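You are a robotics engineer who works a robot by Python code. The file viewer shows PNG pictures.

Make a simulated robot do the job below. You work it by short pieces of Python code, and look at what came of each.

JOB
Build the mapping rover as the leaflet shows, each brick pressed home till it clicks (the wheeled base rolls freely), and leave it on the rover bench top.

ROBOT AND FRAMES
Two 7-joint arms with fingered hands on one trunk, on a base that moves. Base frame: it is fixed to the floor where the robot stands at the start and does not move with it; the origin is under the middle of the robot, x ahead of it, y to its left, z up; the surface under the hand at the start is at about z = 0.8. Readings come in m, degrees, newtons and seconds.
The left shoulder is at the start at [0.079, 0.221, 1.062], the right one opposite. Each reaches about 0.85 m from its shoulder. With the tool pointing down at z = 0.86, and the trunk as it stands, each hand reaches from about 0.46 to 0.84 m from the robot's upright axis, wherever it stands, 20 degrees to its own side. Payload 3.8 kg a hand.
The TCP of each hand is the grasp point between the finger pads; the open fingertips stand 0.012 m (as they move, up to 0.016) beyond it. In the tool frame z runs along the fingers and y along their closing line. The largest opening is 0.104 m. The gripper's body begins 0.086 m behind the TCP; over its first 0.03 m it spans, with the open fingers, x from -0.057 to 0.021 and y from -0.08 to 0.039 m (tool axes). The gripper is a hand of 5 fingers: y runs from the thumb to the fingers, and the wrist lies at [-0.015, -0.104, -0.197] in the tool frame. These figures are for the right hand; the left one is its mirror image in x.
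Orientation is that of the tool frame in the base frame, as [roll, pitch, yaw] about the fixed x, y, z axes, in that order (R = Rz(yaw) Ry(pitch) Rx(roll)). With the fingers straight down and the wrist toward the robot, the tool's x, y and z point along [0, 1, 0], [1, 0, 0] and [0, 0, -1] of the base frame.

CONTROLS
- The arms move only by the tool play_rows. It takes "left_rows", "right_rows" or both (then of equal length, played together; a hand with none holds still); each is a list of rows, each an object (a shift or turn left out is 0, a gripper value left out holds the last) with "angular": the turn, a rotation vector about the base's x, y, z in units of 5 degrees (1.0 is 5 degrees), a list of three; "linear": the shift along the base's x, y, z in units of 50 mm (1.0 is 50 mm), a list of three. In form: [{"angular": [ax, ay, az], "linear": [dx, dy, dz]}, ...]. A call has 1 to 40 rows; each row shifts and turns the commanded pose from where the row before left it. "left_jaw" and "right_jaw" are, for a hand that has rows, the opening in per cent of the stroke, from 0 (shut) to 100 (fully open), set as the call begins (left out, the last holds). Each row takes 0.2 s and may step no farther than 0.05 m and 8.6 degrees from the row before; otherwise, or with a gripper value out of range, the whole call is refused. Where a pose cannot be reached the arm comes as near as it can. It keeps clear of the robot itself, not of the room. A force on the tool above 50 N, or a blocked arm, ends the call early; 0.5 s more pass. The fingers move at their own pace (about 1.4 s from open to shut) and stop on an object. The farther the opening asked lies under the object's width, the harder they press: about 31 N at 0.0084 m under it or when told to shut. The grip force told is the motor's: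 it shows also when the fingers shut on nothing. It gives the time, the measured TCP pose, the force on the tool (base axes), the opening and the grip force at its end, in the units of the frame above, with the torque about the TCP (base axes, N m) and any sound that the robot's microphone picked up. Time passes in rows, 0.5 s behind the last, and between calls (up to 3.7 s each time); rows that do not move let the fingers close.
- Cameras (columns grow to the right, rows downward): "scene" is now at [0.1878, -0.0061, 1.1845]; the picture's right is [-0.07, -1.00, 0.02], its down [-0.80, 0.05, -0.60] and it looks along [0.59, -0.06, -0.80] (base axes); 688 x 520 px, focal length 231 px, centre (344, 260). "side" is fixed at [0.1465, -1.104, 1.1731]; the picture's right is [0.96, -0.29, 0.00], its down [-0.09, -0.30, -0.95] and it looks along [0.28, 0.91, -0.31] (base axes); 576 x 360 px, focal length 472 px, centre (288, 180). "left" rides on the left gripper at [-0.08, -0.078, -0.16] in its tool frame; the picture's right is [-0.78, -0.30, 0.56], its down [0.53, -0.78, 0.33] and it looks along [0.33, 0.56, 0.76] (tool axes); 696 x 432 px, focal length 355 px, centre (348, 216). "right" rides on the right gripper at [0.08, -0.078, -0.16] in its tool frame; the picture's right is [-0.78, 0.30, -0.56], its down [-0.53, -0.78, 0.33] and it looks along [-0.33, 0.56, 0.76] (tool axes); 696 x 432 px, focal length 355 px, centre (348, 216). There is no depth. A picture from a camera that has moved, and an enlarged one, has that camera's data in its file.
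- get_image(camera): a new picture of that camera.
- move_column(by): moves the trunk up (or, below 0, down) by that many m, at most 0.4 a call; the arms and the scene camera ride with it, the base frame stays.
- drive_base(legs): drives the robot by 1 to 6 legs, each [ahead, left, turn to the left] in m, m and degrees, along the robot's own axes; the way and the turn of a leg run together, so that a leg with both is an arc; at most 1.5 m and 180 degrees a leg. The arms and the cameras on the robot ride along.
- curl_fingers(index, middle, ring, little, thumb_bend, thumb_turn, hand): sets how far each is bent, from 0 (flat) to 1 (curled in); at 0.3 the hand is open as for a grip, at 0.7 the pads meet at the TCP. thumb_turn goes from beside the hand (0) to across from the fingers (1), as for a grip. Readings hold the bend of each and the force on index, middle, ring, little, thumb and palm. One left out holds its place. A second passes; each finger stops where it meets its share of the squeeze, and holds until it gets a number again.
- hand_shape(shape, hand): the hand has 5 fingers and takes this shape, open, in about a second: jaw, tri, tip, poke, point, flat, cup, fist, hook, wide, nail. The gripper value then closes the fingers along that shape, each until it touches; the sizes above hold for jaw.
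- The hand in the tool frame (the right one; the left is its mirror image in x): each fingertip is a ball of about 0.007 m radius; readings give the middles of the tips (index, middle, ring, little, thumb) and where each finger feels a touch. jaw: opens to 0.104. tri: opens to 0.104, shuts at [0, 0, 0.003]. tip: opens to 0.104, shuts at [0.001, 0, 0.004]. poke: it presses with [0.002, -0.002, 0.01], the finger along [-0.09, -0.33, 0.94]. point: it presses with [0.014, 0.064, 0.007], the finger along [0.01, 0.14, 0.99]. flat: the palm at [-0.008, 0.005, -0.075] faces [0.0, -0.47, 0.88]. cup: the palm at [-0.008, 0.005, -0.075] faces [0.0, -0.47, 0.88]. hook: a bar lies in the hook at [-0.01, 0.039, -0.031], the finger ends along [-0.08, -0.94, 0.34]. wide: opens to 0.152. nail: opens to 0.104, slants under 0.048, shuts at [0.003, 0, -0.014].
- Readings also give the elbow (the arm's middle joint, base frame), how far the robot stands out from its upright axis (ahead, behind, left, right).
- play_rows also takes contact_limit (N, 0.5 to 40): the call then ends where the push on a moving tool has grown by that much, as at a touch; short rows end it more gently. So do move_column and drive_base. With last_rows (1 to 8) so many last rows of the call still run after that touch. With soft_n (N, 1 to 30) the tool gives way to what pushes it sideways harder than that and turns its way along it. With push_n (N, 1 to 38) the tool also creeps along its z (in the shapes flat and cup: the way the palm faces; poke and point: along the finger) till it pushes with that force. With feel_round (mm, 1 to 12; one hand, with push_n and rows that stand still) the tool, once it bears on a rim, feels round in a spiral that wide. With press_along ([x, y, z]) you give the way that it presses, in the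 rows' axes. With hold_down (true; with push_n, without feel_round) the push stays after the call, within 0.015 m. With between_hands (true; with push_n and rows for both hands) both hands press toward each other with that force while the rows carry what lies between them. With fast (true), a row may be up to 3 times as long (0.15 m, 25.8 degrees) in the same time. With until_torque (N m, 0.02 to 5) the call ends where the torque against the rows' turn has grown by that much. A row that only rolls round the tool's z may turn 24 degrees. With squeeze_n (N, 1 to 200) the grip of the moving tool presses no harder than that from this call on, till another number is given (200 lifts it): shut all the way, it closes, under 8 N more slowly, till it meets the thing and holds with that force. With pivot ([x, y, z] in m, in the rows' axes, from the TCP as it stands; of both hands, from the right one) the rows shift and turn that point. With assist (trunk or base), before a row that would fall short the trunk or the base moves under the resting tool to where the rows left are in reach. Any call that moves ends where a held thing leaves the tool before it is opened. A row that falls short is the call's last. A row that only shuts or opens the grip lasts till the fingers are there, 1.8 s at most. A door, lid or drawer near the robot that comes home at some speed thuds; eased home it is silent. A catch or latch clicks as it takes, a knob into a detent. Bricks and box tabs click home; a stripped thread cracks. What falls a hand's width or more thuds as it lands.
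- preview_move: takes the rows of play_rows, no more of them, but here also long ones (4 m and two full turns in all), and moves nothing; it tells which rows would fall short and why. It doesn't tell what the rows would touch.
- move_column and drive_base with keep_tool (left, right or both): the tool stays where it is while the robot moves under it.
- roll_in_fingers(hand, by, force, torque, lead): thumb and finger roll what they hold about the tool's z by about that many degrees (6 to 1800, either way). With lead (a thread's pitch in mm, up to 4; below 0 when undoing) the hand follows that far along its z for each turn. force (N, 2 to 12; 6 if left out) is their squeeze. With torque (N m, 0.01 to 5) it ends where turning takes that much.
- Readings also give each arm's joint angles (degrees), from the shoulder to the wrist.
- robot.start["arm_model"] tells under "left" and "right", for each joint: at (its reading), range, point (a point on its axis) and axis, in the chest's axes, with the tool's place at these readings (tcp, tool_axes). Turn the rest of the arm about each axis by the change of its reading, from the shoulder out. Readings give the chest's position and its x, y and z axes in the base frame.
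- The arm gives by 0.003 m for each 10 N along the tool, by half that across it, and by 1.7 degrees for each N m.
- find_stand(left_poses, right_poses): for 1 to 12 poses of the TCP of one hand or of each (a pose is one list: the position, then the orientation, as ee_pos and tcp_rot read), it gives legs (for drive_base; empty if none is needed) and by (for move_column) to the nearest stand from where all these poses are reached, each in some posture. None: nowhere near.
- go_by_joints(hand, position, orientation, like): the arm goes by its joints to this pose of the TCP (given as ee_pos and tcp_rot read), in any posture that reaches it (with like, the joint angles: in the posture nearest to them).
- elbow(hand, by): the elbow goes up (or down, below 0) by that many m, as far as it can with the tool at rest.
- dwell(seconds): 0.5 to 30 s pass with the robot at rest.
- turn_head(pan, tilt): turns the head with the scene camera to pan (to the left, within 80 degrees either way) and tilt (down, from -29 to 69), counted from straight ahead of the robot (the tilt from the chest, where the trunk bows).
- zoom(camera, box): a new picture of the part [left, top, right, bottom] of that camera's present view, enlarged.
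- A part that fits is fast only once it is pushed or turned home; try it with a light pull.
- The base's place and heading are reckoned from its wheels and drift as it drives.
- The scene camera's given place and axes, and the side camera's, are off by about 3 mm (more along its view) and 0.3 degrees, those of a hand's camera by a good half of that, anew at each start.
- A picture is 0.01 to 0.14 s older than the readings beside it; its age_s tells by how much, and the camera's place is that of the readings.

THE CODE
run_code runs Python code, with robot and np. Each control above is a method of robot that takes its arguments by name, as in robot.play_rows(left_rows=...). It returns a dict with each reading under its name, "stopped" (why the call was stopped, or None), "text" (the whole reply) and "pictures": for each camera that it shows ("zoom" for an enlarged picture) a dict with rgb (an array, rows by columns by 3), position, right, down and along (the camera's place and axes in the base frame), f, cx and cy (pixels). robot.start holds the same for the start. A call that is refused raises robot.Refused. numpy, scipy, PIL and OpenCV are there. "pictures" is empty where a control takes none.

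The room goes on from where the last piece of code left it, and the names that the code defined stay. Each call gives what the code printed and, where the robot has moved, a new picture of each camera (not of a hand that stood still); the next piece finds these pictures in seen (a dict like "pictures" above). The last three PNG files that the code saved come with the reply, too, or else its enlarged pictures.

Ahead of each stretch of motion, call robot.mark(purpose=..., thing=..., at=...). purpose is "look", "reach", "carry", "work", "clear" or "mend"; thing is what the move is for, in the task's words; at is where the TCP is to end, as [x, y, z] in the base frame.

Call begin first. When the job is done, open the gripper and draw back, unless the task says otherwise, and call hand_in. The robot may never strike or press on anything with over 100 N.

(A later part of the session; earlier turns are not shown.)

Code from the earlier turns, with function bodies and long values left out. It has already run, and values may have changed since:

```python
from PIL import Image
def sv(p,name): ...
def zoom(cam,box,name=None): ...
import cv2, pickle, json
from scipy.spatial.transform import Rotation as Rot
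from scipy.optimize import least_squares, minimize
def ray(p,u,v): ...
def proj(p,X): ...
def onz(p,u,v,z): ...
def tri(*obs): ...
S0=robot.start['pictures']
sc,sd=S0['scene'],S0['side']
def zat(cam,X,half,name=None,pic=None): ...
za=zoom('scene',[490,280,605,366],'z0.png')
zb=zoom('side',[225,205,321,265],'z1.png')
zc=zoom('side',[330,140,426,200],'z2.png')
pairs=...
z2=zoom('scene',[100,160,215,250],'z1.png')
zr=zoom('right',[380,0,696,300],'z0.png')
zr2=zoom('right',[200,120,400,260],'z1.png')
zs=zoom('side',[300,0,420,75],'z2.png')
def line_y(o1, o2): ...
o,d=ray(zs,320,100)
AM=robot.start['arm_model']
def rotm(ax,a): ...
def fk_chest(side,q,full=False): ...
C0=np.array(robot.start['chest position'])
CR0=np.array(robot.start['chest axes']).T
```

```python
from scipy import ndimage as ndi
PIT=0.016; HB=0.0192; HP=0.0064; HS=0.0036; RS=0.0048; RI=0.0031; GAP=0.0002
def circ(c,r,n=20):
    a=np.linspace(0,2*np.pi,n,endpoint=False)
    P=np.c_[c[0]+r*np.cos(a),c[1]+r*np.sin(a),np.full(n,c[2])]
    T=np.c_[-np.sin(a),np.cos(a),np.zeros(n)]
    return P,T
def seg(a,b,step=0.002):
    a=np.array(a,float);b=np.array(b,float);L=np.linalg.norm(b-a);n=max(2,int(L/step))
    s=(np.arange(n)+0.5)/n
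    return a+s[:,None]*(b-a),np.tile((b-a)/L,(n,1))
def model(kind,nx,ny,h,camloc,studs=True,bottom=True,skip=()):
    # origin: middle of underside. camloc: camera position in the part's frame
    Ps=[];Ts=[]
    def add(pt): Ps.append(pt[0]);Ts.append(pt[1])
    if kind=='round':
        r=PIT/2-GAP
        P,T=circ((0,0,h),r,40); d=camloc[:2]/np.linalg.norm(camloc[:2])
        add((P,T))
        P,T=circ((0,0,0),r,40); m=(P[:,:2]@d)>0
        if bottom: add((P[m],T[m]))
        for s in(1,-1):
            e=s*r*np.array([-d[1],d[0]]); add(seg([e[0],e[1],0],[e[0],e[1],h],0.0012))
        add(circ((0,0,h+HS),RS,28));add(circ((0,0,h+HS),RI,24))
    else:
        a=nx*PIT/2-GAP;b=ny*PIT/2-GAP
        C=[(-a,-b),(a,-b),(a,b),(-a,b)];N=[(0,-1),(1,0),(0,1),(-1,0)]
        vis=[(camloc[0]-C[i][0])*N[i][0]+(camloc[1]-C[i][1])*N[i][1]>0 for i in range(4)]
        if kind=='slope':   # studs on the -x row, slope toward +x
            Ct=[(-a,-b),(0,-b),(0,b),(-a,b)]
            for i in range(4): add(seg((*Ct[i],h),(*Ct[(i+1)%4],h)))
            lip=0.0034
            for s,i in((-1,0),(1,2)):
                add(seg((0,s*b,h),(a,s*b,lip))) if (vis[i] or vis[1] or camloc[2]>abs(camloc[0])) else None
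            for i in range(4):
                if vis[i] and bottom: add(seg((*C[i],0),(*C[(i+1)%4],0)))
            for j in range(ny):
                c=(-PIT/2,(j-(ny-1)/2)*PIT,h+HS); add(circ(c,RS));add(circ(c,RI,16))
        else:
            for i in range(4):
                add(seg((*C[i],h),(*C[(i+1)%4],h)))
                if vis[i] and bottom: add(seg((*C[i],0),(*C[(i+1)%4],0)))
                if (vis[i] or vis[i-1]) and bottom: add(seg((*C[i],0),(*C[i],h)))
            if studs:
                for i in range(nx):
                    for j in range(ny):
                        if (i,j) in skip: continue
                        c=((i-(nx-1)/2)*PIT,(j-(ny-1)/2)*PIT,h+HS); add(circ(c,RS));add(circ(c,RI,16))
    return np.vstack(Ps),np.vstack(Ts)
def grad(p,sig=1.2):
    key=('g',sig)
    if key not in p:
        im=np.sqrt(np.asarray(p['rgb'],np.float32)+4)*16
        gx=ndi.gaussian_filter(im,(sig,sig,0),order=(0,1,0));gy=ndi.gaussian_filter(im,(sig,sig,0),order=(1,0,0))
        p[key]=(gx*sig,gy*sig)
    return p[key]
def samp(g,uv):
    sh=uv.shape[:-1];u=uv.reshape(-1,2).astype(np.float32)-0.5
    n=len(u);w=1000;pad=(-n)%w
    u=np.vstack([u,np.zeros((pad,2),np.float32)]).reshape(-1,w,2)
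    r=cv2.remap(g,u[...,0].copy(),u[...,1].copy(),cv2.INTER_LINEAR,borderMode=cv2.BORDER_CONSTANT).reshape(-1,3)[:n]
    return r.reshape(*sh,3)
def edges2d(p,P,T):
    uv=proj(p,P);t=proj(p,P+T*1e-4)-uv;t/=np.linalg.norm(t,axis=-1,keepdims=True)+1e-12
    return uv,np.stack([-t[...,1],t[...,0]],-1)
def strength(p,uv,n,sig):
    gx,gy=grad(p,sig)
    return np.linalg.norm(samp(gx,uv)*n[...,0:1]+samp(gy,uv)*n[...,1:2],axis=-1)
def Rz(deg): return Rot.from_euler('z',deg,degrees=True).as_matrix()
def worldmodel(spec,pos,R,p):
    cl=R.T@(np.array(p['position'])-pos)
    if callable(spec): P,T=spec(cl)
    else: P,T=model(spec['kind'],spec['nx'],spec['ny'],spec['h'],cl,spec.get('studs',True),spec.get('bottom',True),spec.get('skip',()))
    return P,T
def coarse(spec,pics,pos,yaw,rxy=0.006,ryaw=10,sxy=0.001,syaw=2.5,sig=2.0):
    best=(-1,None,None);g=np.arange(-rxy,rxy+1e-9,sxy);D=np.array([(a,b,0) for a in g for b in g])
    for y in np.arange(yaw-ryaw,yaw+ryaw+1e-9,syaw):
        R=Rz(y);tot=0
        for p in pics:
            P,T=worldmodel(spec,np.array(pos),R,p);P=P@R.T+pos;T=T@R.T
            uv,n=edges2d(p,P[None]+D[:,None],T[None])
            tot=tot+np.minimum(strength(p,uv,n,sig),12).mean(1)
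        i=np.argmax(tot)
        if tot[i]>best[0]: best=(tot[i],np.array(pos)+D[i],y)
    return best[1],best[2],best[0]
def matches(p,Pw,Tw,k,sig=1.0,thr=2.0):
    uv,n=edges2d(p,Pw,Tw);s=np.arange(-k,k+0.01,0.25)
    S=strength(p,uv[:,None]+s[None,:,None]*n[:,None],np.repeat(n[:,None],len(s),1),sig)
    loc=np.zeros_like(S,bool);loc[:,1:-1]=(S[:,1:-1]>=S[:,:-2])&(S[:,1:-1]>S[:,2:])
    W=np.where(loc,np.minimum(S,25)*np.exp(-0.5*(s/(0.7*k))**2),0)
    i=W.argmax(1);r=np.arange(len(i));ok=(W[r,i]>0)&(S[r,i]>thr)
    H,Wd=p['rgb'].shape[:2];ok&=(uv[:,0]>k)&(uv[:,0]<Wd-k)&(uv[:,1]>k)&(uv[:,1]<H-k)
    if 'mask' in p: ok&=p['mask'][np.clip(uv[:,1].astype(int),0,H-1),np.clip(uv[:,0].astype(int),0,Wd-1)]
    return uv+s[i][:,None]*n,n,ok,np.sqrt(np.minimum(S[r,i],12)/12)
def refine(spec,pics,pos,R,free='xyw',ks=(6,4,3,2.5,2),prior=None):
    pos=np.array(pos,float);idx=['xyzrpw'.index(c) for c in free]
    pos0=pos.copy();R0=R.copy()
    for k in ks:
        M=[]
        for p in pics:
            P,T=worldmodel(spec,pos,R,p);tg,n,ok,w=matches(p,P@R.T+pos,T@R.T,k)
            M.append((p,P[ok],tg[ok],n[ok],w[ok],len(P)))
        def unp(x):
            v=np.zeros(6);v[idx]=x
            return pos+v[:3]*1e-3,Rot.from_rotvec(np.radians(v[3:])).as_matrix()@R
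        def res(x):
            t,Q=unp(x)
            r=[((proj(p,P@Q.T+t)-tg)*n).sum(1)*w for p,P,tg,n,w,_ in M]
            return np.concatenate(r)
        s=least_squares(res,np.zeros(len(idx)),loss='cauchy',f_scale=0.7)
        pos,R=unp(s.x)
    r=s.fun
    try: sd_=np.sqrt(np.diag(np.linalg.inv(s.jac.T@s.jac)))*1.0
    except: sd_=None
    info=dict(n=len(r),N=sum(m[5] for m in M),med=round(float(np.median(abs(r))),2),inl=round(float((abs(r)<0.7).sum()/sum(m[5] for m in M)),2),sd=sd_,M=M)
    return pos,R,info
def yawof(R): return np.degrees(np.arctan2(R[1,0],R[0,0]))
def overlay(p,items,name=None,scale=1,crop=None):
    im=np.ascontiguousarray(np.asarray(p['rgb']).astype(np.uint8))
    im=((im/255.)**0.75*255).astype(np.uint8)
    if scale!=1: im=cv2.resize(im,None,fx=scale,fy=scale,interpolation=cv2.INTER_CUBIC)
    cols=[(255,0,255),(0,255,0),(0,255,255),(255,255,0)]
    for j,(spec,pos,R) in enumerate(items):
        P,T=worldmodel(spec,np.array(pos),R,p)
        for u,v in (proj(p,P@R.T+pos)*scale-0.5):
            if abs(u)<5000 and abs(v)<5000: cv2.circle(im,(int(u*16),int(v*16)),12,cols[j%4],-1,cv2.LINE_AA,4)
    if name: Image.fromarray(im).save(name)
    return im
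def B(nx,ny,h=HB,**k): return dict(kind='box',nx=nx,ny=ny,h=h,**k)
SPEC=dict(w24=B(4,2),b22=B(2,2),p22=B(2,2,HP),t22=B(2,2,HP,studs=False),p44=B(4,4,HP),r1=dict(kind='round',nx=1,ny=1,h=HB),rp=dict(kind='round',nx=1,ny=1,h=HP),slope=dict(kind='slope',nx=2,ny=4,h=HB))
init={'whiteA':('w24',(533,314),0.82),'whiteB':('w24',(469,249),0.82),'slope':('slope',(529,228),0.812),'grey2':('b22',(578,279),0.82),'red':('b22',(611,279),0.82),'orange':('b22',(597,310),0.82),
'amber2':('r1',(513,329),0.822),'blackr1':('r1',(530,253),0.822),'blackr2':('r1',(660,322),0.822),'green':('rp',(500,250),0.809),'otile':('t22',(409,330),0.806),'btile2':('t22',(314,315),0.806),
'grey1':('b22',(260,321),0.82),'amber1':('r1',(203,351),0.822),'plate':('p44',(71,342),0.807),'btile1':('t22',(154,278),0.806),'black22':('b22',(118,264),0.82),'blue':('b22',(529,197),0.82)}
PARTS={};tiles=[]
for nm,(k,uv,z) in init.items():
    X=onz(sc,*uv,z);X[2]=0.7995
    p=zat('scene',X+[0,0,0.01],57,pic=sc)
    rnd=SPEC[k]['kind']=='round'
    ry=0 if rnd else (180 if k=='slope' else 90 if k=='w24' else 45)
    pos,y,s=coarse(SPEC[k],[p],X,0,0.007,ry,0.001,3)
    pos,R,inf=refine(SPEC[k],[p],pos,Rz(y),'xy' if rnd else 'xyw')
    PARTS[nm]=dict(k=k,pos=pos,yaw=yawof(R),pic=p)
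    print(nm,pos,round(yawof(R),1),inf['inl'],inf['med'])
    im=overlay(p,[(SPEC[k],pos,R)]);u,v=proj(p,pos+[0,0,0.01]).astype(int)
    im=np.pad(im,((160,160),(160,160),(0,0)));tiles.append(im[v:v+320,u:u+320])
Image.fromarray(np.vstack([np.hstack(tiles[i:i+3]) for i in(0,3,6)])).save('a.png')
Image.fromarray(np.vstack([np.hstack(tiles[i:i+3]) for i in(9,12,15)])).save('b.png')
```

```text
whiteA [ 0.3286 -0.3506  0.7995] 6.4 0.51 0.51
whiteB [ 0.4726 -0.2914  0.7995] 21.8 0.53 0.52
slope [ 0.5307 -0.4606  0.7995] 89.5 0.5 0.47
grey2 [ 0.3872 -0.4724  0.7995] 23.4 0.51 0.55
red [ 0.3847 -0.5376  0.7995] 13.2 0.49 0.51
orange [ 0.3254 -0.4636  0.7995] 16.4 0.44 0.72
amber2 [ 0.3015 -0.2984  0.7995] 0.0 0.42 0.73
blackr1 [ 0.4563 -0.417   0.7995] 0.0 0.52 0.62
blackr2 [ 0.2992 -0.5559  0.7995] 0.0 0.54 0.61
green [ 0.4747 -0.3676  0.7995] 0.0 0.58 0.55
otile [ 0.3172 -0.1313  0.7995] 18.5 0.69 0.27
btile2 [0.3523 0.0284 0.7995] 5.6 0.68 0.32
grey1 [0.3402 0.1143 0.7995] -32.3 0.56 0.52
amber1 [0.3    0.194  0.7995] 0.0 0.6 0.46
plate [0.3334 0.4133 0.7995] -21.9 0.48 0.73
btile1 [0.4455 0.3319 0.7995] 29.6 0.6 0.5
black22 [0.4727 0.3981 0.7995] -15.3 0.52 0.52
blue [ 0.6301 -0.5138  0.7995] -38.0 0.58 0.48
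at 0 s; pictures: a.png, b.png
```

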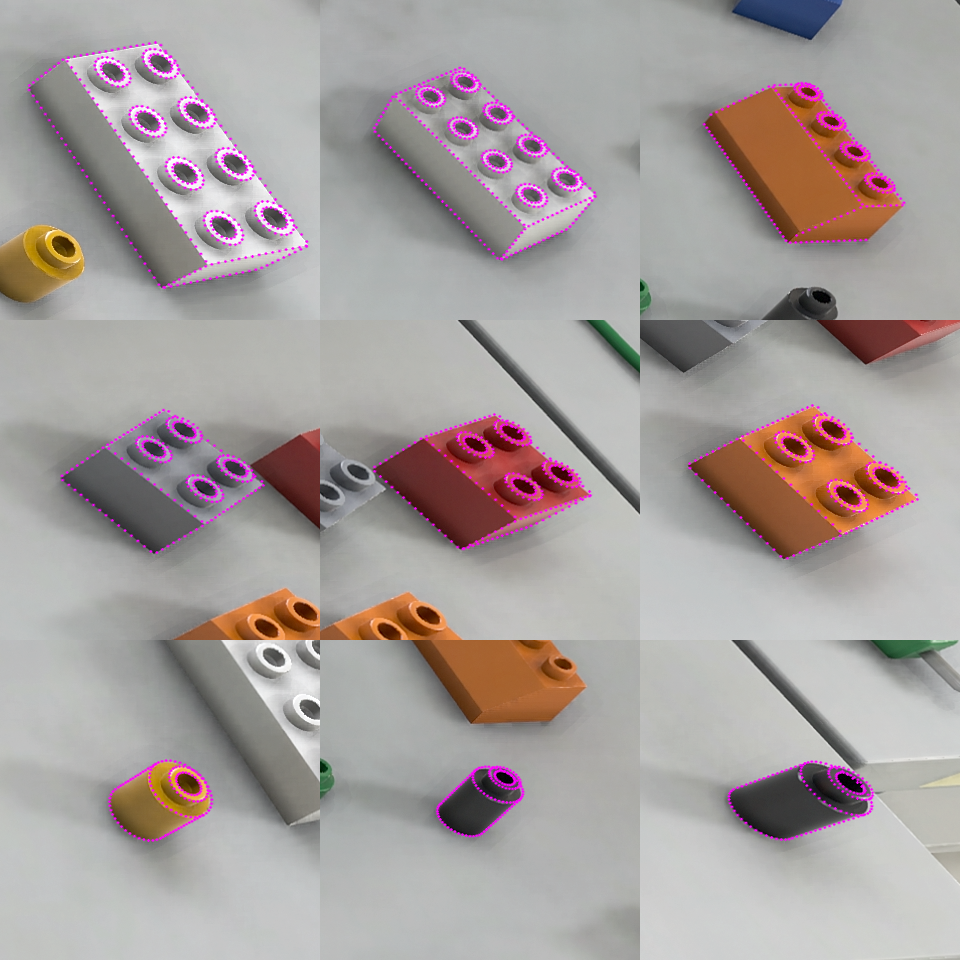

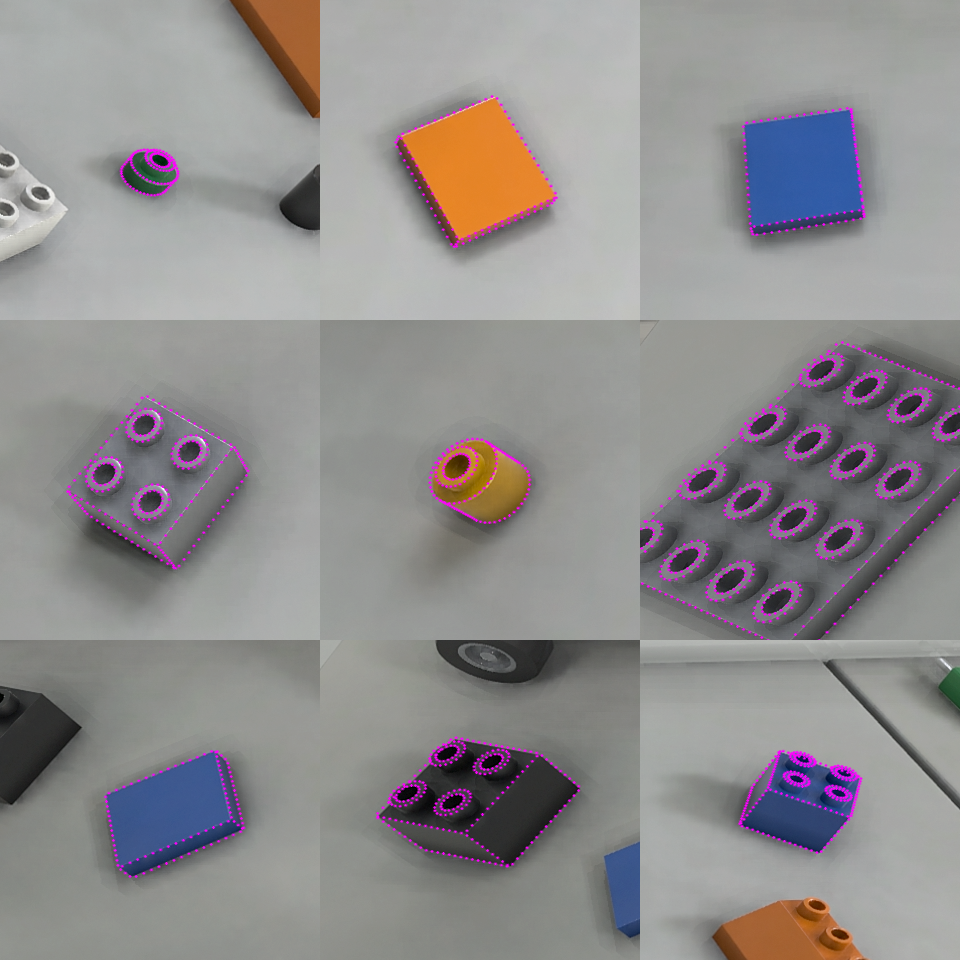

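```python
def sidepic(X,half=48): return zat('side',np.array(X)+[0,0,0.01],half,pic=sd)
for nm in ['whiteA','orange','grey2','red','whiteB','slope','amber2','otile','btile2','grey1','green','blackr1','blackr2','amber1']:
    PARTS[nm]['pic2']=sidepic(PARTS[nm]['pos'])
def dimscore(vals,names=('whiteA','orange','grey1','grey2')):
    global RS,RI,HS,GAP,HB
    RS,RI,HS,GAP=vals;t=0
    for nm in names:
        P_=PARTS[nm]
        for pk in('pic','pic2'):
            pos,R,inf=refine(SPEC[P_['k']],[P_[pk]],P_['pos'],Rz(P_['yaw']),'xyzw',ks=(4,2.5))
            t+=inf['inl']
    return t/len(names)/2
base=[0.0048,0.0031,0.0036,0.0002]
for i,vs in enumerate([(0.0044,0.0046,0.0047,0.0048,0.005),(0.0026,0.0028,0.0029,0.003,0.0032),(0.0032,0.0035,0.0038,0.0042,0.0045),(0,0.0001,0.0002,0.0003,0.0004)]):
    sc_=[]
    for v in vs:
        b=list(base);b[i]=v;sc_.append(dimscore(b))
    print(i,dict(zip(vs,np.round(sc_,3))));base[i]=vs[int(np.argmax(sc_))]
RS,RI,HS,GAP=base;print(base)
for nm,P_ in PARTS.items():
    if 'pic2' in P_:
        rnd=SPEC[P_['k']]['kind']=='round'
        pos,R,inf=refine(SPEC[P_['k']],[P_['pic'],P_['pic2']],P_['pos'],Rz(P_['yaw']),'xyz' if rnd else 'xyzw')
        print(nm,pos,round(yawof(R),1),inf['inl'],inf['med'])
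```

```text
0 {0.0044: np.float64(0.535), 0.0046: np.float64(0.619), 0.0047: np.float64(0.61), 0.0048: np.float64(0.566), 0.005: np.float64(0.491)}
1 {0.0026: np.float64(0.629), 0.0028: np.float64(0.686), 0.0029: np.float64(0.694), 0.003: np.float64(0.67), 0.0032: np.float64(0.587)}
2 {0.0032: np.float64(0.674), 0.0035: np.float64(0.676), 0.0038: np.float64(0.728), 0.0042: np.float64(0.801), 0.0045: np.float64(0.764)}
3 {0: np.float64(0.75), 0.0001: np.float64(0.786), 0.0002: np.float64(0.801), 0.0003: np.float64(0.811), 0.0004: np.float64(0.808)}
[0.0046, 0.0029, 0.0042, 0.0003]
whiteA [ 0.3285 -0.3505  0.7992] 6.4 0.77 0.26
whiteB [ 0.4727 -0.2915  0.799 ] 21.8 0.55 0.51
slope [ 0.531  -0.4608  0.799 ] 89.2 0.47 0.66
grey2 [ 0.3872 -0.4723  0.799 ] 23.7 0.73 0.29
red [ 0.3846 -0.5375  0.799 ] 13.0 0.62 0.47
orange [ 0.3253 -0.4634  0.7991] 16.2 0.64 0.48
amber2 [ 0.3015 -0.2982  0.7991] 0.0 0.48 0.68
blackr1 [ 0.4564 -0.417   0.7993] 0.0 0.48 0.55
blackr2 [ 0.299  -0.5548  0.7994] 0.0 0.55 0.48
green [ 0.4749 -0.3677  0.799 ] 0.0 0.48 0.54
otile [ 0.3172 -0.1313  0.7995] 18.5 0.63 0.49
btile2 [0.3522 0.0283 0.7996] 5.6 0.59 0.47
grey1 [0.34   0.1142 0.7996] -32.3 0.62 0.42
amber1 [0.2998 0.1934 0.7998] 0.0 0.41 0.71
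at 0 s; pictures: 058_zoom.png, 059_zoom.png, 060_zoom.png
```

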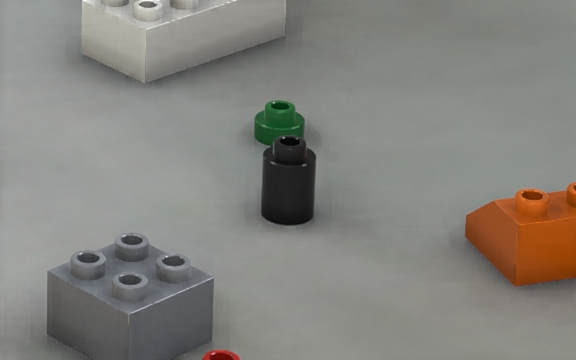

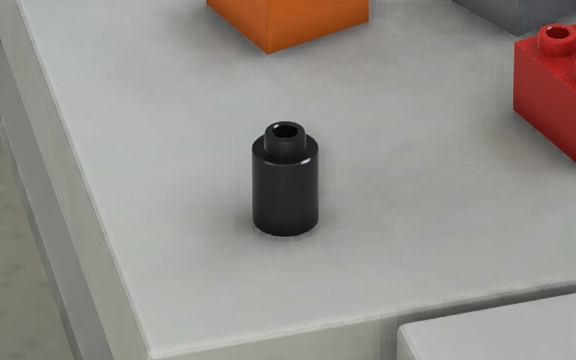

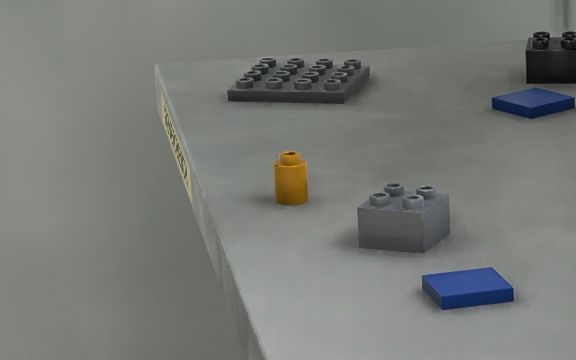

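```python
RS,RI,HS,GAP=0.00465,0.0029,0.0044,0.00025
ZT=0.7995
def studs_spec(nx,ny,sel=None,edge=True,h=0.0):
    def f(cl):
        Ps=[];Ts=[]
        for i in range(nx):
            for j in range(ny):
                if sel is not None and not sel(i,j): continue
                c=((i-(nx-1)/2)*PIT,(j-(ny-1)/2)*PIT,h+HS)
                for r,n in((RS,20),(RI,16)):
                    P,T=circ(c,r,n);Ps.append(P);Ts.append(T)
        if edge:
            a=nx*PIT/2-GAP;b=ny*PIT/2-GAP;C=[(-a,-b),(a,-b),(a,b),(-a,b)]
            for i in range(4):
                P,T=seg((*C[i],h),(*C[(i+1)%4],h));Ps.append(P);Ts.append(T)
        return np.vstack(Ps),np.vstack(Ts)
    return f
pb=z2
cl=[((116,397),(-3.5,-1.5)),((445,378),(3.5,-1.5)),((179,305),(-3.5,1.5)),((445,292),(2.5,1.5))]
def f(x):
    R=Rz(x[3]);return np.concatenate([proj(pb,x[:3]+R@np.array([a*PIT,b*PIT,HS]))-uv for uv,(a,b) in cl])
s=least_squares(f,[0.55,0.38,0.83,-90]);print(s.x,s.fun)
pos,R,inf=refine(studs_spec(8,4),[pb],s.x[:3],Rz(s.x[3]),'xyzw');print('base top',pos,yawof(R),inf['inl'],inf['sd'])
PARTS['base']=dict(k='base',pos=pos,yaw=yawof(R))
print('wheel',onz(pb,152,482,0.815),onz(pb,436,465,0.815), 'wheel bottoms',onz(pb,175,505,0.7995),onz(pb,445,490,0.7995))
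items=[(studs_spec(8,4),pos,R)]
print('whiteC studs',[onz(pb,*uv,ZT+HB+HS) for uv in((415,209),(438,186),(452,213))], onz(pb,420,264,ZT))
pl=zoom('left',[270,215,386,287],'b.png'); 
overlay(pb,items,'a.png')
X=np.array([0.703,-0.196,ZT]);p=zc
pos,y,_=coarse(SPEC['w24'],[p,zr2],X,90,0.012,45,0.001,3);pos,R,inf=refine(SPEC['w24'],[p,zr2],pos,Rz(y));print('black24',pos,yawof(R),inf['inl']);PARTS['black24']=dict(k='w24',pos=pos,yaw=yawof(R));it=[(SPEC['w24'],pos,R)]
pos,y,_=coarse(SPEC['p22'],[p],[0.708,0.014,ZT],0,0.014,45,0.001,3);pos,R,inf=refine(SPEC['p22'],[p],pos,Rz(y));print('bplate',pos,yawof(R),inf['inl']);PARTS['bplate']=dict(k='p22',pos=pos,yaw=yawof(R));it+=[(SPEC['p22'],pos,R)]
overlay(p,it,'c.png',1.5);
```

```text
[  0.5794   0.3733   0.8301 -88.5103] [ 0.5164 -0.7406  0.6456  0.8476 -0.6951 -0.0932 -0.5325 -0.0056]
base top [0.5812 0.3758 0.8285] -88.47387444713907 0.83 [0.2173 0.2132 0.1953 0.0356]
wheel [0.5299 0.419  0.815 ] [0.5328 0.3222 0.815 ] wheel bottoms [0.5323 0.4232 0.7995] [0.5344 0.3282 0.7995]
whiteC studs [array([0.6708, 0.3755, 0.8231]), array([0.686 , 0.3717, 0.8231]), array([0.6675, 0.3595, 0.8231])] [0.6646 0.3846 0.7995]
black24 [ 0.7057 -0.1899  0.7995] 80.84376392672236 0.3
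bplate [0.7104 0.02   0.7995] -3.28876149826784 0.51
at 0 s; pictures: b.png, a.png, c.png
```

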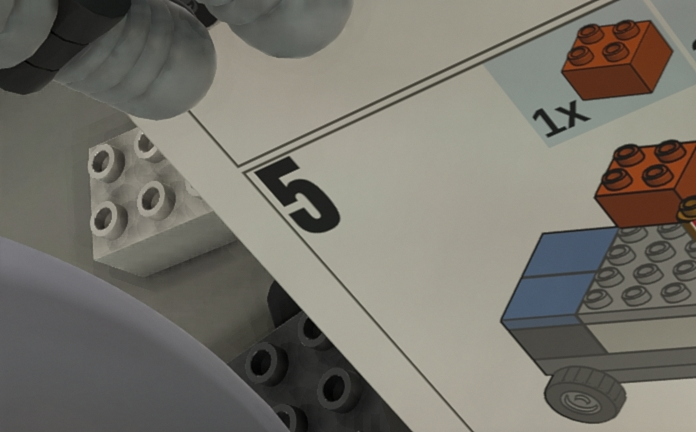

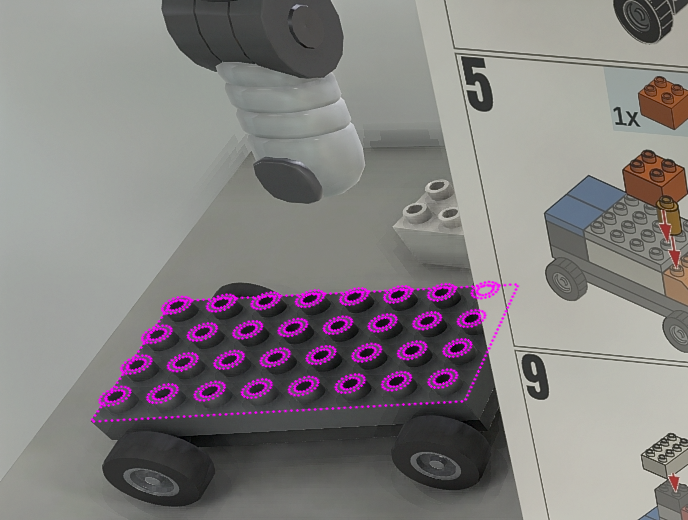

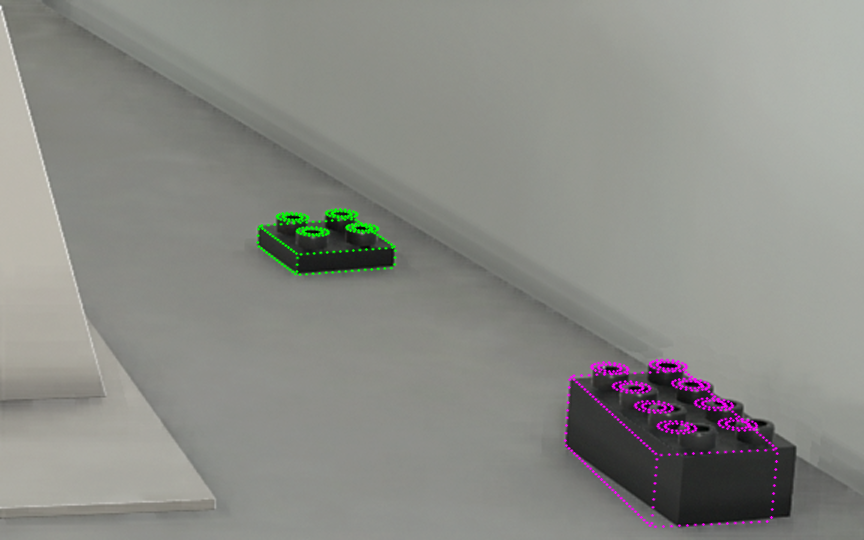

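```python
pos,y,_=coarse(SPEC['w24'],[zc],[0.706,-0.19,ZT],90,0.012,20,0.001,2);pos,R,inf=refine(SPEC['w24'],[zc],pos,Rz(y));print('black24',pos,yawof(R),inf['inl']);PARTS['black24']=dict(k='w24',pos=pos,yaw=yawof(R))
PARTS['whiteC']=dict(k='w24',pos=np.array([0.673,0.350,ZT]),yaw=-102)
def Rtool(psi,lean=None):
    # psi: heading of the tool's y (thumb -> fingers), tool z down
    R=Rz(psi)@np.array([[0,1,0],[1,0,0],[0,0,-1.]])
    return R if lean is None else Rot.from_rotvec(np.radians(lean)).as_matrix()@R
def rpy(R): return Rot.from_matrix(R).as_euler('xyz',degrees=True).tolist()
def Rrpy(a): return Rot.from_euler('xyz',a,degrees=True).as_matrix()
r=robot.preview_move(right_rows=[dict(linear=list((np.array([0.33,-0.35,0.86])-robot.start['right_ee_pos'])/0.05),angular=[0,0,6.4/5])]);print(r)
for nm,h,psi in[('bplate','right',87),('bplate','right',0),('black24','right',0),('black24','right',90),('whiteC','left',-12),('base','left',0)]:
    r=robot.find_stand(**{h+'_poses':[list(PARTS[nm]['pos']+[0,0,0.012])+rpy(Rtool(psi))]});print(nm,psi,{k:v for k,v in r.items() if k not in('pictures',)})
```

```text
black24 [ 0.7081 -0.1909  0.7995] 86.90962431957573 0.53
{'stopped': None, 'text': 'right hand would fall short: row 1 (row 1: joint 4 at its end (1 is at the shoulder); short by 0.144 m and 3.0 degrees; the last pose is in reach with the trunk moved by 0.1 m; with assist the robot looks for a place from which the rows are in reach)\nright fingertips at the last pose, as now bent (base frame): [[0.387, -0.337, 0.857], [0.39, -0.353, 0.856], [0.391, -0.37, 0.86], [0.391, -0.385, 0.879], [0.271, -0.356, 0.858]]', 'right hand would fall short': 'row 1 (row 1: joint 4 at its end (1 is at the shoulder); short by 0.144 m and 3.0 degrees; the last pose is in reach with the trunk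 moved by 0.1 m; with assist the robot looks for a place from which the rows are in reach)', 'right fingertips at the last pose, as now bent (base frame)': [[0.387, -0.337, 0.857], [0.39, -0.353, 0.856], [0.391, -0.37, 0.86], [0.391, -0.385, 0.879], [0.271, -0.356, 0.858]], 'pictures': {}}
bplate 87 {'stopped': None, 'text': 'legs: [[0.15, 0.075, 0.0]]\nby: 0.0', 'legs': [[0.15, 0.075, 0.0]], 'by': 0.0}
bplate 0 {'stopped': None, 'text': 'legs: [[0.075, 0.075, 0.0]]\nby: 0.0', 'legs': [[0.075, 0.075, 0.0]], 'by': 0.0}
black24 0 {'stopped': None, 'text': 'legs: []\nby: -0.1', 'legs': [], 'by': -0.1}
black24 90 {'stopped': None, 'text': 'legs: [[0.15, -0.075, 0.0]]\nby: 0.0', 'legs': [[0.15, -0.075, 0.0]], 'by': 0.0}
whiteC -12 {'stopped': None, 'text': 'legs: []\nby: -0.1', 'legs': [], 'by': -0.1}
base 0 {'stopped': None, 'text': 'legs: []\nby: 0.0', 'legs': [], 'by': 0.0}
at 0 s; pictures: scene, side
```

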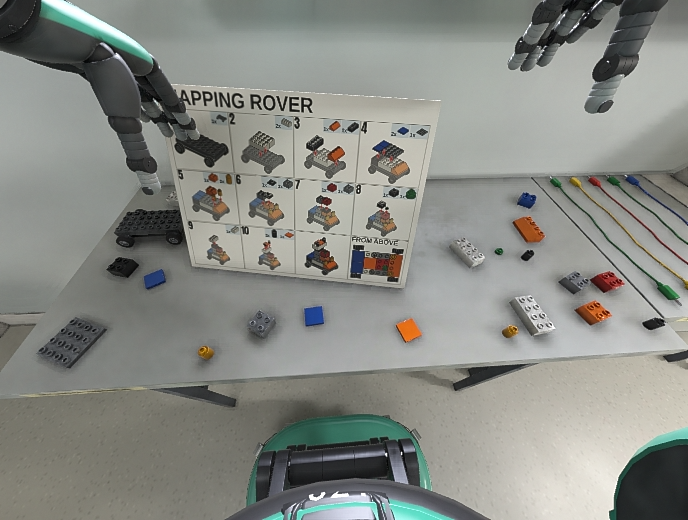

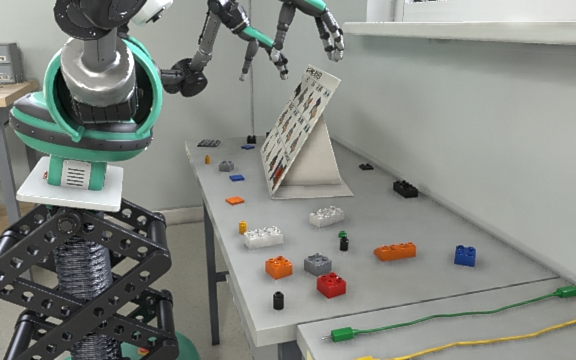

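```python
za_=zoom('side',[0,0,288,180],'a.png'); zb_=zoom('side',[0,170,304,360],'b.png')
for uv in[(37,88),(0,100),(25,105)]:
    print([onz(sd,*uv,z) for z in(0.75,0.8,0.9)])
print('leg',onz(sd,20,262,0),'far wall',onz(sd,180,224,0),'bench leg',onz(sd,218,335,0))
def ony(p,u,v,y):
    o,d=ray(p,u,v); return o+d*(y-o[1])/d[1]
for uv in[(172,228),(172,300),(122,168),(165,105),(17,195),(10,120),(0,265)]: print(uv,ony(sd,*uv,-0.1),ony(sd,*uv,0.0))
print('base front',onz(sc,340,415,0.2),onz(sc,340,415,0.3),'legs',onz(sc,235,403,0),onz(sc,455,388,0))
zz=zoom('scene',[120,330,560,520],'c.png')
```

```text
[array([-0.5764,  2.644 ,  0.75  ]), array([-0.491 ,  2.2011,  0.8   ]), array([-0.3201,  1.3153,  0.9   ])]
[array([-0.6776,  2.086 ,  0.75  ]), array([-0.5802,  1.709 ,  0.8   ]), array([-0.3854,  0.955 ,  0.9   ])]
[array([-0.4951,  1.8377,  0.75  ]), array([-0.4193,  1.49  ,  0.8   ]), array([-0.2677,  0.7948,  0.9   ])]
leg [-0.5524  1.4101  0.    ] far wall [0.2862 1.6732 0.    ] bench leg [0.3411 0.5026 0.    ]
(172, 228) [ 0.1789 -0.1     0.7416] [0.1821 0.     0.6986]
(172, 300) [ 0.1653 -0.1     0.559 ] [0.1671 0.     0.4978]
(122, 168) [ 0.0881 -0.1     0.8896] [0.0823 0.     0.8614]
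(165, 105) [ 0.1854 -0.1     1.0167] [0.1893 0.     1.0011]
(17, 195) [-0.1147 -0.1     0.8511] [-0.1407  0.      0.819 ]
(10, 120) [-0.1024 -0.1     1.0015] [-0.1272  0.      0.9845]
(0, 265) [-0.1698 -0.1     0.7035] [-0.2013  0.      0.6567]
base front [ 0.2348 -0.0121  0.2   ] [ 0.2301 -0.0115  0.3   ] legs [0.3188 0.4399 0.    ] [ 0.3108 -0.5431  0.    ]
at 0 s; pictures: a.png, b.png, c.png
```

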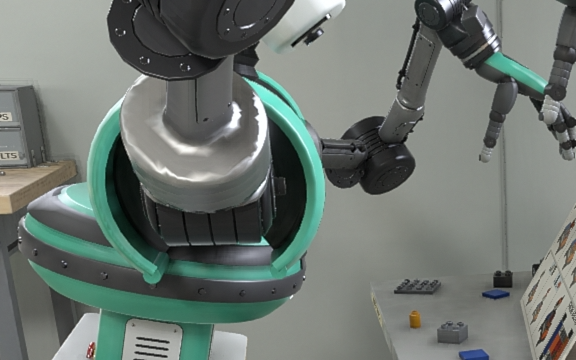

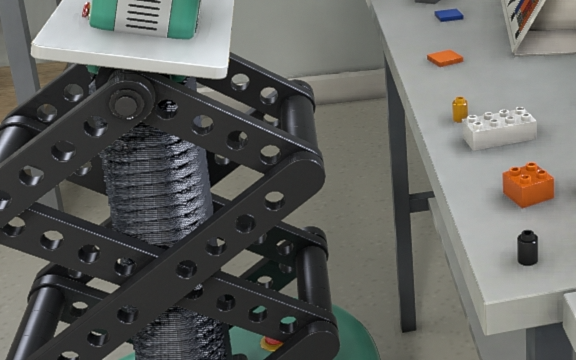

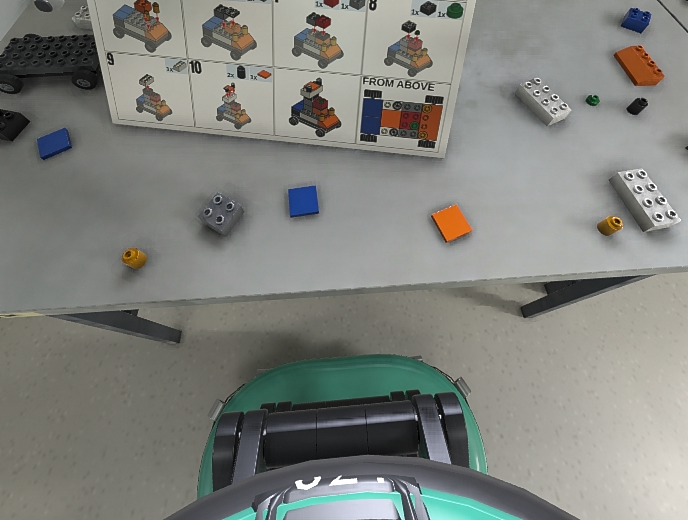

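```python
def pose(X,psi,lean=None): return [float(v) for v in X]+rpy(Rtool(psi,lean))
def pp(nm,psi,dz=0.012): return pose(PARTS[nm]['pos']+[0,0,dz],psi)
for bx,by_ in[(0.41,-0.25),(0.38,-0.24)]:
    Rp=[pp('whiteA',6.4),pp('whiteB',21.8),pp('slope',-1),pp('grey2',23.6),pp('red',13),pp('orange',16),pp('amber2',30),pp('blackr2',30),pp('otile',18.5),pp('btile2',5.6),pose([bx,by_,0.845],0),pose([bx,by_,0.97],90)]
    Lp=[pp('plate',-22),pp('black22',-15),pp('btile1',30),pp('amber1',-30),pp('grey1',-32),pose([bx,by_,0.845],0),pose([bx,by_,0.95],0)]
    print(robot.find_stand(left_poses=Lp,right_poses=Rp)['text'])
    print('right only',robot.find_stand(right_poses=Rp)['text'])
    print('left only',robot.find_stand(left_poses=Lp)['text'])
# arm geometry at zero
for s in('left','right'):
    t,R,P=fk_chest(s,[0]*7,True);print(s,t,R.round(2),P)
```

```text
legs: [[0.0, -0.075, 0.0]]
by: 0.1
right only legs: [[0.0, -0.075, 0.0]]
by: 0.1
left only legs: [[0.0, -0.075, 0.0]]
by: 0.1
legs: [[0.0, -0.075, 0.0]]
by: 0.1
right only legs: [[0.0, -0.075, 0.0]]
by: 0.1
left only legs: [[0.0, -0.075, 0.0]]
by: 0.1
left [ 0.0045  0.2061 -0.8403] [[-0.   0.8 -0.6]
 [ 1.   0.  -0. ]
 [-0.  -0.6 -0.8]] [array([0.0397, 0.1521, 0.0002]), array([0.0397, 0.2211, 0.0002]), array([ 0.0397,  0.2211, -0.0874]), array([ 0.0693,  0.2211, -0.2918]), array([ 0.0397,  0.2211, -0.3967]), array([ 0.0398,  0.2211, -0.6198]), array([ 0.0398,  0.2211, -0.6749])]
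right [ 0.0046 -0.2062 -0.8402] [[-0.   0.8 -0.6]
 [ 1.   0.  -0. ]
 [ 0.  -0.6 -0.8]] [array([ 0.0397, -0.1521,  0.0002]), array([ 0.0397, -0.2211,  0.0002]), array([ 0.0397, -0.2211, -0.0874]), array([ 0.0693, -0.2211, -0.2918]), array([ 0.0398, -0.2211, -0.3967]), array([ 0.0399, -0.2211, -0.6198]), array([ 0.0399, -0.2211, -0.6748])]
at 0 s; pictures: scene, side
```

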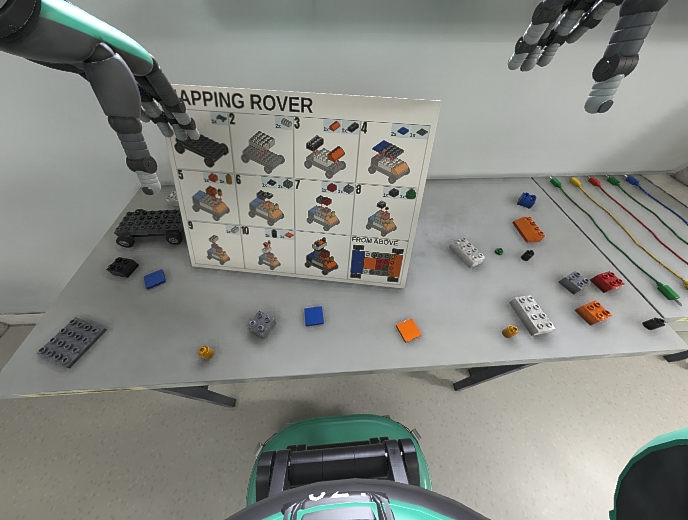

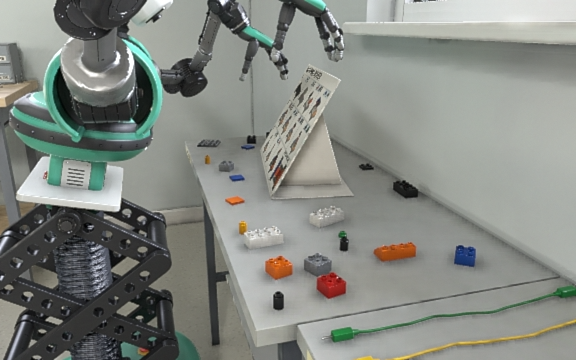

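```python
from scipy.spatial.transform import Slerp
ST=dict(robot.start)
def upd(r):
    for k,v in r.items():
        if k not in('pictures','text','stopped'): ST[k]=v
    ST['last']=r
    return r
def tcp(h): return np.array(ST[h+'_ee_pos'],float),Rrpy(ST[h+'_tcp_rot'])
def brief(r,hs=('left','right')):
    print('t',r.get('t'),'stopped:',r.get('stopped'))
    for h in hs:
        if h+'_ee_pos' in r: print(' ',h,r[h+'_ee_pos'],r[h+'_tcp_rot'],'F',r[h+'_ft_force'],'T',r[h+'_torque'],'open',r[h+'_opening'],'grip',r[h+'_finger_force'],r.get(h+'_finger forces'),'q',r[h+'_joint angles'])
    known=set(robot.start.keys())
    for k,v in r.items():
        if k not in known: print('  +',k,':',v)
def dense(p0,R0,wps,blend=0.04):
    P=[np.array(p0,float)]+[np.array(w[0],float) for w in wps]
    Rs=[R0]
    for w in wps: Rs.append(w[1] if w[1] is not None else Rs[-1])
    n=len(P);L=[max(np.linalg.norm(P[i+1]-P[i]),Rot.from_matrix(Rs[i+1]@Rs[i].T).magnitude()*0.33,1e-6) for i in range(n-1)]
    S=np.r_[0,np.cumsum(L)];s=np.linspace(0,S[-1],600)
    X=np.stack([np.interp(s,S,np.array(P)[:,k]) for k in range(3)],1)
    for i in range(1,n-1):
        b=min(blend,L[i-1]*0.5,L[i]*0.5);m=abs(s-S[i])<b
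        a=P[i]+(P[i-1]-P[i])*b/L[i-1];c=P[i]+(P[i+1]-P[i])*b/L[i];t=((s[m]-S[i]+b)/(2*b))[:,None]
        X[m]=(1-t)**2*a+2*t*(1-t)*P[i]+t**2*c
    return s,X,Slerp(S,Rot.from_matrix(np.array(Rs)))
def ease(n,a=0.25):
    t=np.linspace(0,1,2001);v=np.minimum(1,np.minimum(t,1-t)/a);v=np.sin(v*np.pi/2);c=np.cumsum(v);c/=c[-1]
    return np.interp(np.linspace(0,1,n+1),t,c-c[0])
def plan(h,wps,step=0.04,blend=0.04,n=None,start=None):
    p0,R0=start or tcp(h);s,X,sl=dense(p0,R0,wps,blend)
    n=n or max(2,int(np.ceil(s[-1]/step*1.23)))
    e=np.clip(ease(n)*s[-1],0,s[-1]*(1-1e-12))
    return np.stack([np.interp(e,s,X[:,k]) for k in range(3)],1),sl(e).as_matrix()
def torows(P,Rs):
    return [dict(linear=((P[i+1]-P[i])/0.05).tolist(),angular=(np.degrees(Rot.from_matrix(Rs[i+1]@Rs[i].T).as_rotvec())/5).tolist()) for i in range(len(P)-1)]
def chest(): return np.array(ST['chest position']),np.array(ST['chest axes']).T
def ik(h,p,R,q0,ch=None,it=40):
    C,CR=ch or chest();pt=CR.T@(p-C);Rt=CR.T@R;q=np.array(q0,float);rg=np.array(AM[h]['range'])
    for _ in range(it):
        t,Q,P,A=fkj(h,q);e=np.r_[pt-t,0.3*Rot.from_matrix(Rt@Q.T).as_rotvec()]
        if np.linalg.norm(e)<2e-4: break
        J=np.array([np.r_[np.cross(A[i],t-P[i]),0.3*A[i]] for i in range(7)]).T
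        w=np.ones(7)
        for _2 in range(2):
            Jw=J*w;dq=np.degrees(w*(Jw.T@np.linalg.solve(Jw@Jw.T+1e-4*np.eye(6),e)))
            bad=((q+dq<rg[:,0])|(q+dq>rg[:,1]))
            if not bad.any(): break
            w[bad]=0.02
        q=np.clip(q+dq*min(1,15/max(abs(dq).max(),1e-9)),rg[:,0],rg[:,1])
    return q,float(np.linalg.norm(e))
def fkj(side,q):
    m=AM[side];R=np.eye(3);t=np.zeros(3);P=[];A=[]
    for i in range(7):
        p=np.array(m['point'][i]);a=np.array(m['axis'][i]);a=a/np.linalg.norm(a)
        P.append(R@p+t);A.append(R@a)
        Ri=cv2.Rodrigues(a*np.radians(q[i]-m['at'][i]))[0]
        t=R@(p-Ri@p)+t;R=R@Ri
    return R@np.array(m['tcp'])+t,R@np.array(m['tool_axes']).T,P,A
LBR,LBL,LTL,LTR=map(np.array,([0.400,-0.146,0.80],[0.4726,0.274,0.80],[0.618,0.250,1.066],[0.5455,-0.168,1.064]))
g_=np.linspace(0,1,30)
LEAF=np.array([LBR+(LBL-LBR)*a+(LTR-LBR)*b for a in np.linspace(0,1,44) for b in g_])
FB=np.array([0.585,-0.176,0.80])
LEAF=np.vstack([LEAF,[LBR+(LBL-LBR)*a+(FB-LBR)*b for a in np.linspace(0,1,44) for b in g_[::2]],
   [(LBL-LBR)*a+np.array([0.575,-0.17,0.8])*(1-b)+(LBR+(LTR-LBR)*0.66)*b for a in np.linspace(0.1,0.9,36) for b in g_[::2]]])
from scipy.spatial import cKDTree
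LT=cKDTree(LEAF)
def handballs(h,p,R,op=0.07):
    s=1 if h=='right' else -1;o=op/2+0.007
    Bl=[((0.006,o,0.003),.008),((-0.011,o,0.003),.008),((0,-o,0.003),.009),((0,-o-0.008,-0.04),.013),((0,-0.04,-0.085),.025),
        ((0.008,max(o+0.01,0.04),-0.04),.012),((-0.045,max(o,0.04),-0.04),.013),((-0.043,max(o-0.01,0.02),-0.015),.009),((0.005,0.03,-0.085),.018),((-0.04,0.025,-0.085),.018),
        ((0,-0.01,-0.105),.024),((-0.034,-0.01,-0.105),.024),((-0.015,-0.055,-0.135),.04),((-0.015,-0.104,-0.197),.05),((0.08,-0.085,-0.17),.028)]
    return np.array([p+R@np.array([s*b[0][0],b[0][1],b[0][2]]) for b in Bl]),np.array([b[1] for b in Bl])
def clear(h,p,R,q=None,ch=None,op=0.07):
    X,r=handballs(h,p,R,op)
    if q is not None:
        C,CR=ch or chest();_,_,P,_=fkj(h,q);sh,el,wr=[C+CR@P[i] for i in(1,3,5)]
        X=np.vstack([X,[wr+(el-wr)*a for a in np.linspace(0.1,0.9,7)],[el],[el+(sh-el)*a for a in(0.3,0.6)]]);r=np.r_[r,[0.042]*7,0.065,0.05,0.05]
    dl=LT.query(X)[0]-r;dw=0.755-X[:,0]-r
    ds=np.linalg.norm(np.c_[np.maximum(0.687-X[:,0],0),np.maximum(X[:,1]-0.26,0),np.maximum(abs(X[:,2]-1.165)-0.015,0)],axis=1)-r
    return dict(leaf=(round(dl.min(),3),int(dl.argmin())),wall=(round(dw.min(),3),int(dw.argmin())),sill=round(ds.min(),3))
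def check(h,P,Rs,ch=None,q=None,op=0.08,v=True):
    q=ST[h+'_joint angles'] if q is None else q;out=[]
    for p,R in zip(P,Rs):
        q,e=ik(h,p,R,q,ch);out.append((clear(h,p,R,q,ch,op),e))
    if v: print(h,'rows',len(P)-1,'leaf',min((o[0]['leaf'],i) for i,o in enumerate(out)),'wall',min(o[0]['wall'] for o in out),'sill',min(o[0]['sill'] for o in out),'ikerr',round(max(o[1] for o in out),4),'q',q.round(0))
    return q
def prev(**pl):
    r=robot.preview_move(**{h+'_rows':torows(*v) for h,v in pl.items()});print([l for l in r['text'].split('\n') if 'fingertips' not in l]);return r
def both(wl,wr,step=0.04,blend=0.04):
    n=max(len(plan('left',wl,step,blend)[0]),len(plan('right',wr,step,blend)[0]))-1
    return dict(left=plan('left',wl,step,blend,n),right=plan('right',wr,step,blend,n))
def play(pl,**kw):
    return upd(robot.play_rows(**{h+'_rows':torows(*v) for h,v in pl.items()},**kw))
bp=PARTS['base']['pos'];wb=PARTS['whiteB']['pos']
PL=both([([0.47,0.37,1.02],Rtool(1.5)),([bp[0],bp[1],0.95],None),([bp[0],bp[1]-0.0025,0.875],None)],[([wb[0],wb[1],0.95],Rtool(21.8)),([wb[0],wb[1],0.865],None)])
for h in PL: check(h,*PL[h])
prev(**PL);
```

```text
left rows 13 leaf ((np.float64(0.06), 0), 0) wall (np.float64(0.105), 5) sill 0.162 ikerr 0.0001 q [ 50.  66. -23. 104.  59. -75.  24.]
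right rows 13 leaf ((np.float64(0.068), 5), 5) wall (np.float64(0.209), 6) sill 0.172 ikerr 0.0001 q [ -0.  83.  17. 128.  76. -60.  16.]
['every row is in reach']
at 0 s; pictures: scene, side
```

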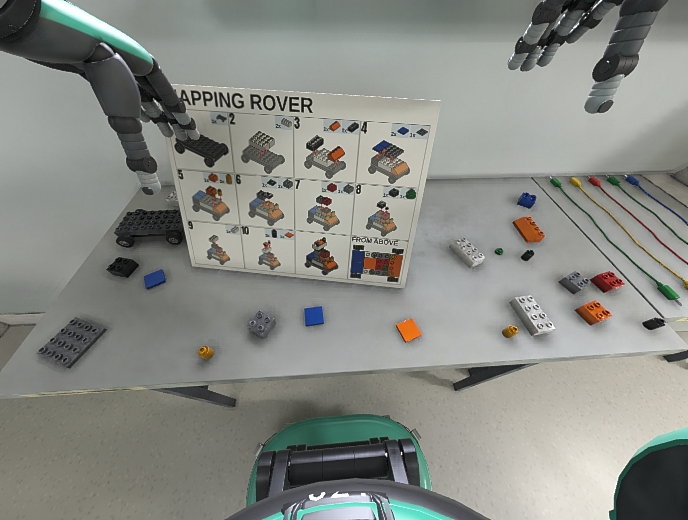

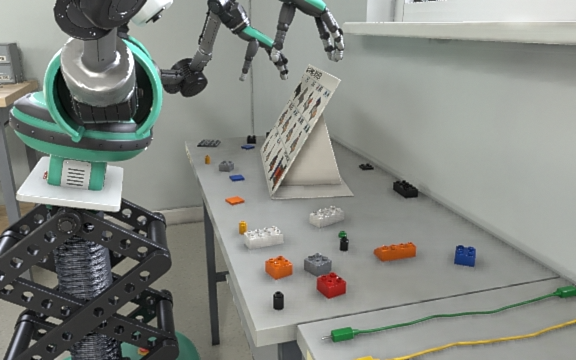

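```python
def mark(purpose,thing,at): robot.mark(purpose=purpose,thing=thing,at=[round(float(v),4) for v in at])
mark('reach','wheeled base (left hand) and white 2x4 brick (right hand)',PL['left'][0][-1])
r=upd(robot.hand_shape(shape='tri',hand='left'));r=upd(robot.hand_shape(shape='tri',hand='right'))
print(r['left_fingertips'],r['right_fingertips'],r['right_bend'])
r=play(PL,left_jaw=84,right_jaw=84);brief(r);print(r['right_fingertips'],r['chest position'],r['chest axes'],r['trunk travel left (down, up)'])
```

```text
[[-0.0073, 0.0576, 0.0033], [0.0093, 0.059, 0.0045], [0.0246, -0.0067, -0.0547], [0.0361, -0.0072, -0.0621], [-0.0005, -0.0594, 0.0019]] [[0.0091, 0.058, 0.0028], [-0.0098, 0.0585, 0.0035], [-0.0253, -0.0086, -0.0495], [-0.0359, -0.0104, -0.0557], [0.0003, -0.0596, 0.0018]] [0.31, 0.3, 0.92, 0.92, 0.3, 0.97]
t 5.0 stopped: None
  left [0.5807, 0.3727, 0.8747] [-179.7, 0.0, 91.3] F [0.1, -0.4, -0.2] T [-0.01, -0.01, 0.02] open 0.0883 grip 0.0 [0.0, 0.0, 0.1, 0.1, 0.0, 0.1] q [60.0, 72.0, -36.7, 103.9, 63.9, -69.9, 27.1]
  right [0.4732, -0.2891, 0.8636] [179.7, 0.1, 111.7] F [-0.2, 0.1, -0.6] T [0.01, 0.0, -0.04] open 0.0882 grip 0.1 [0.0, 0.0, 0.0, 0.0, 0.0, 0.1] q [-2.7, 84.4, 18.9, 128.5, 76.5, -59.1, 17.5]
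  + left joints allow a turn about the tool's z of : [110.0, -160.0]
  + right joints allow a turn about the tool's z of : [150.0, -190.0]
[[0.0093, 0.0496, 0.0057], [-0.0087, 0.0508, 0.0042], [-0.0255, -0.0074, -0.0555], [-0.0364, -0.0081, -0.0622], [0.0001, -0.0522, 0.003]] [0.0412, 0.0002, 1.0707] [[0.9696, 0.0, -0.2448], [0.0, 1.0, -0.0001], [0.2448, 0.0001, 0.9696]] [-0.15, 0.306]
at 5 s; pictures: scene, right, left, side
```

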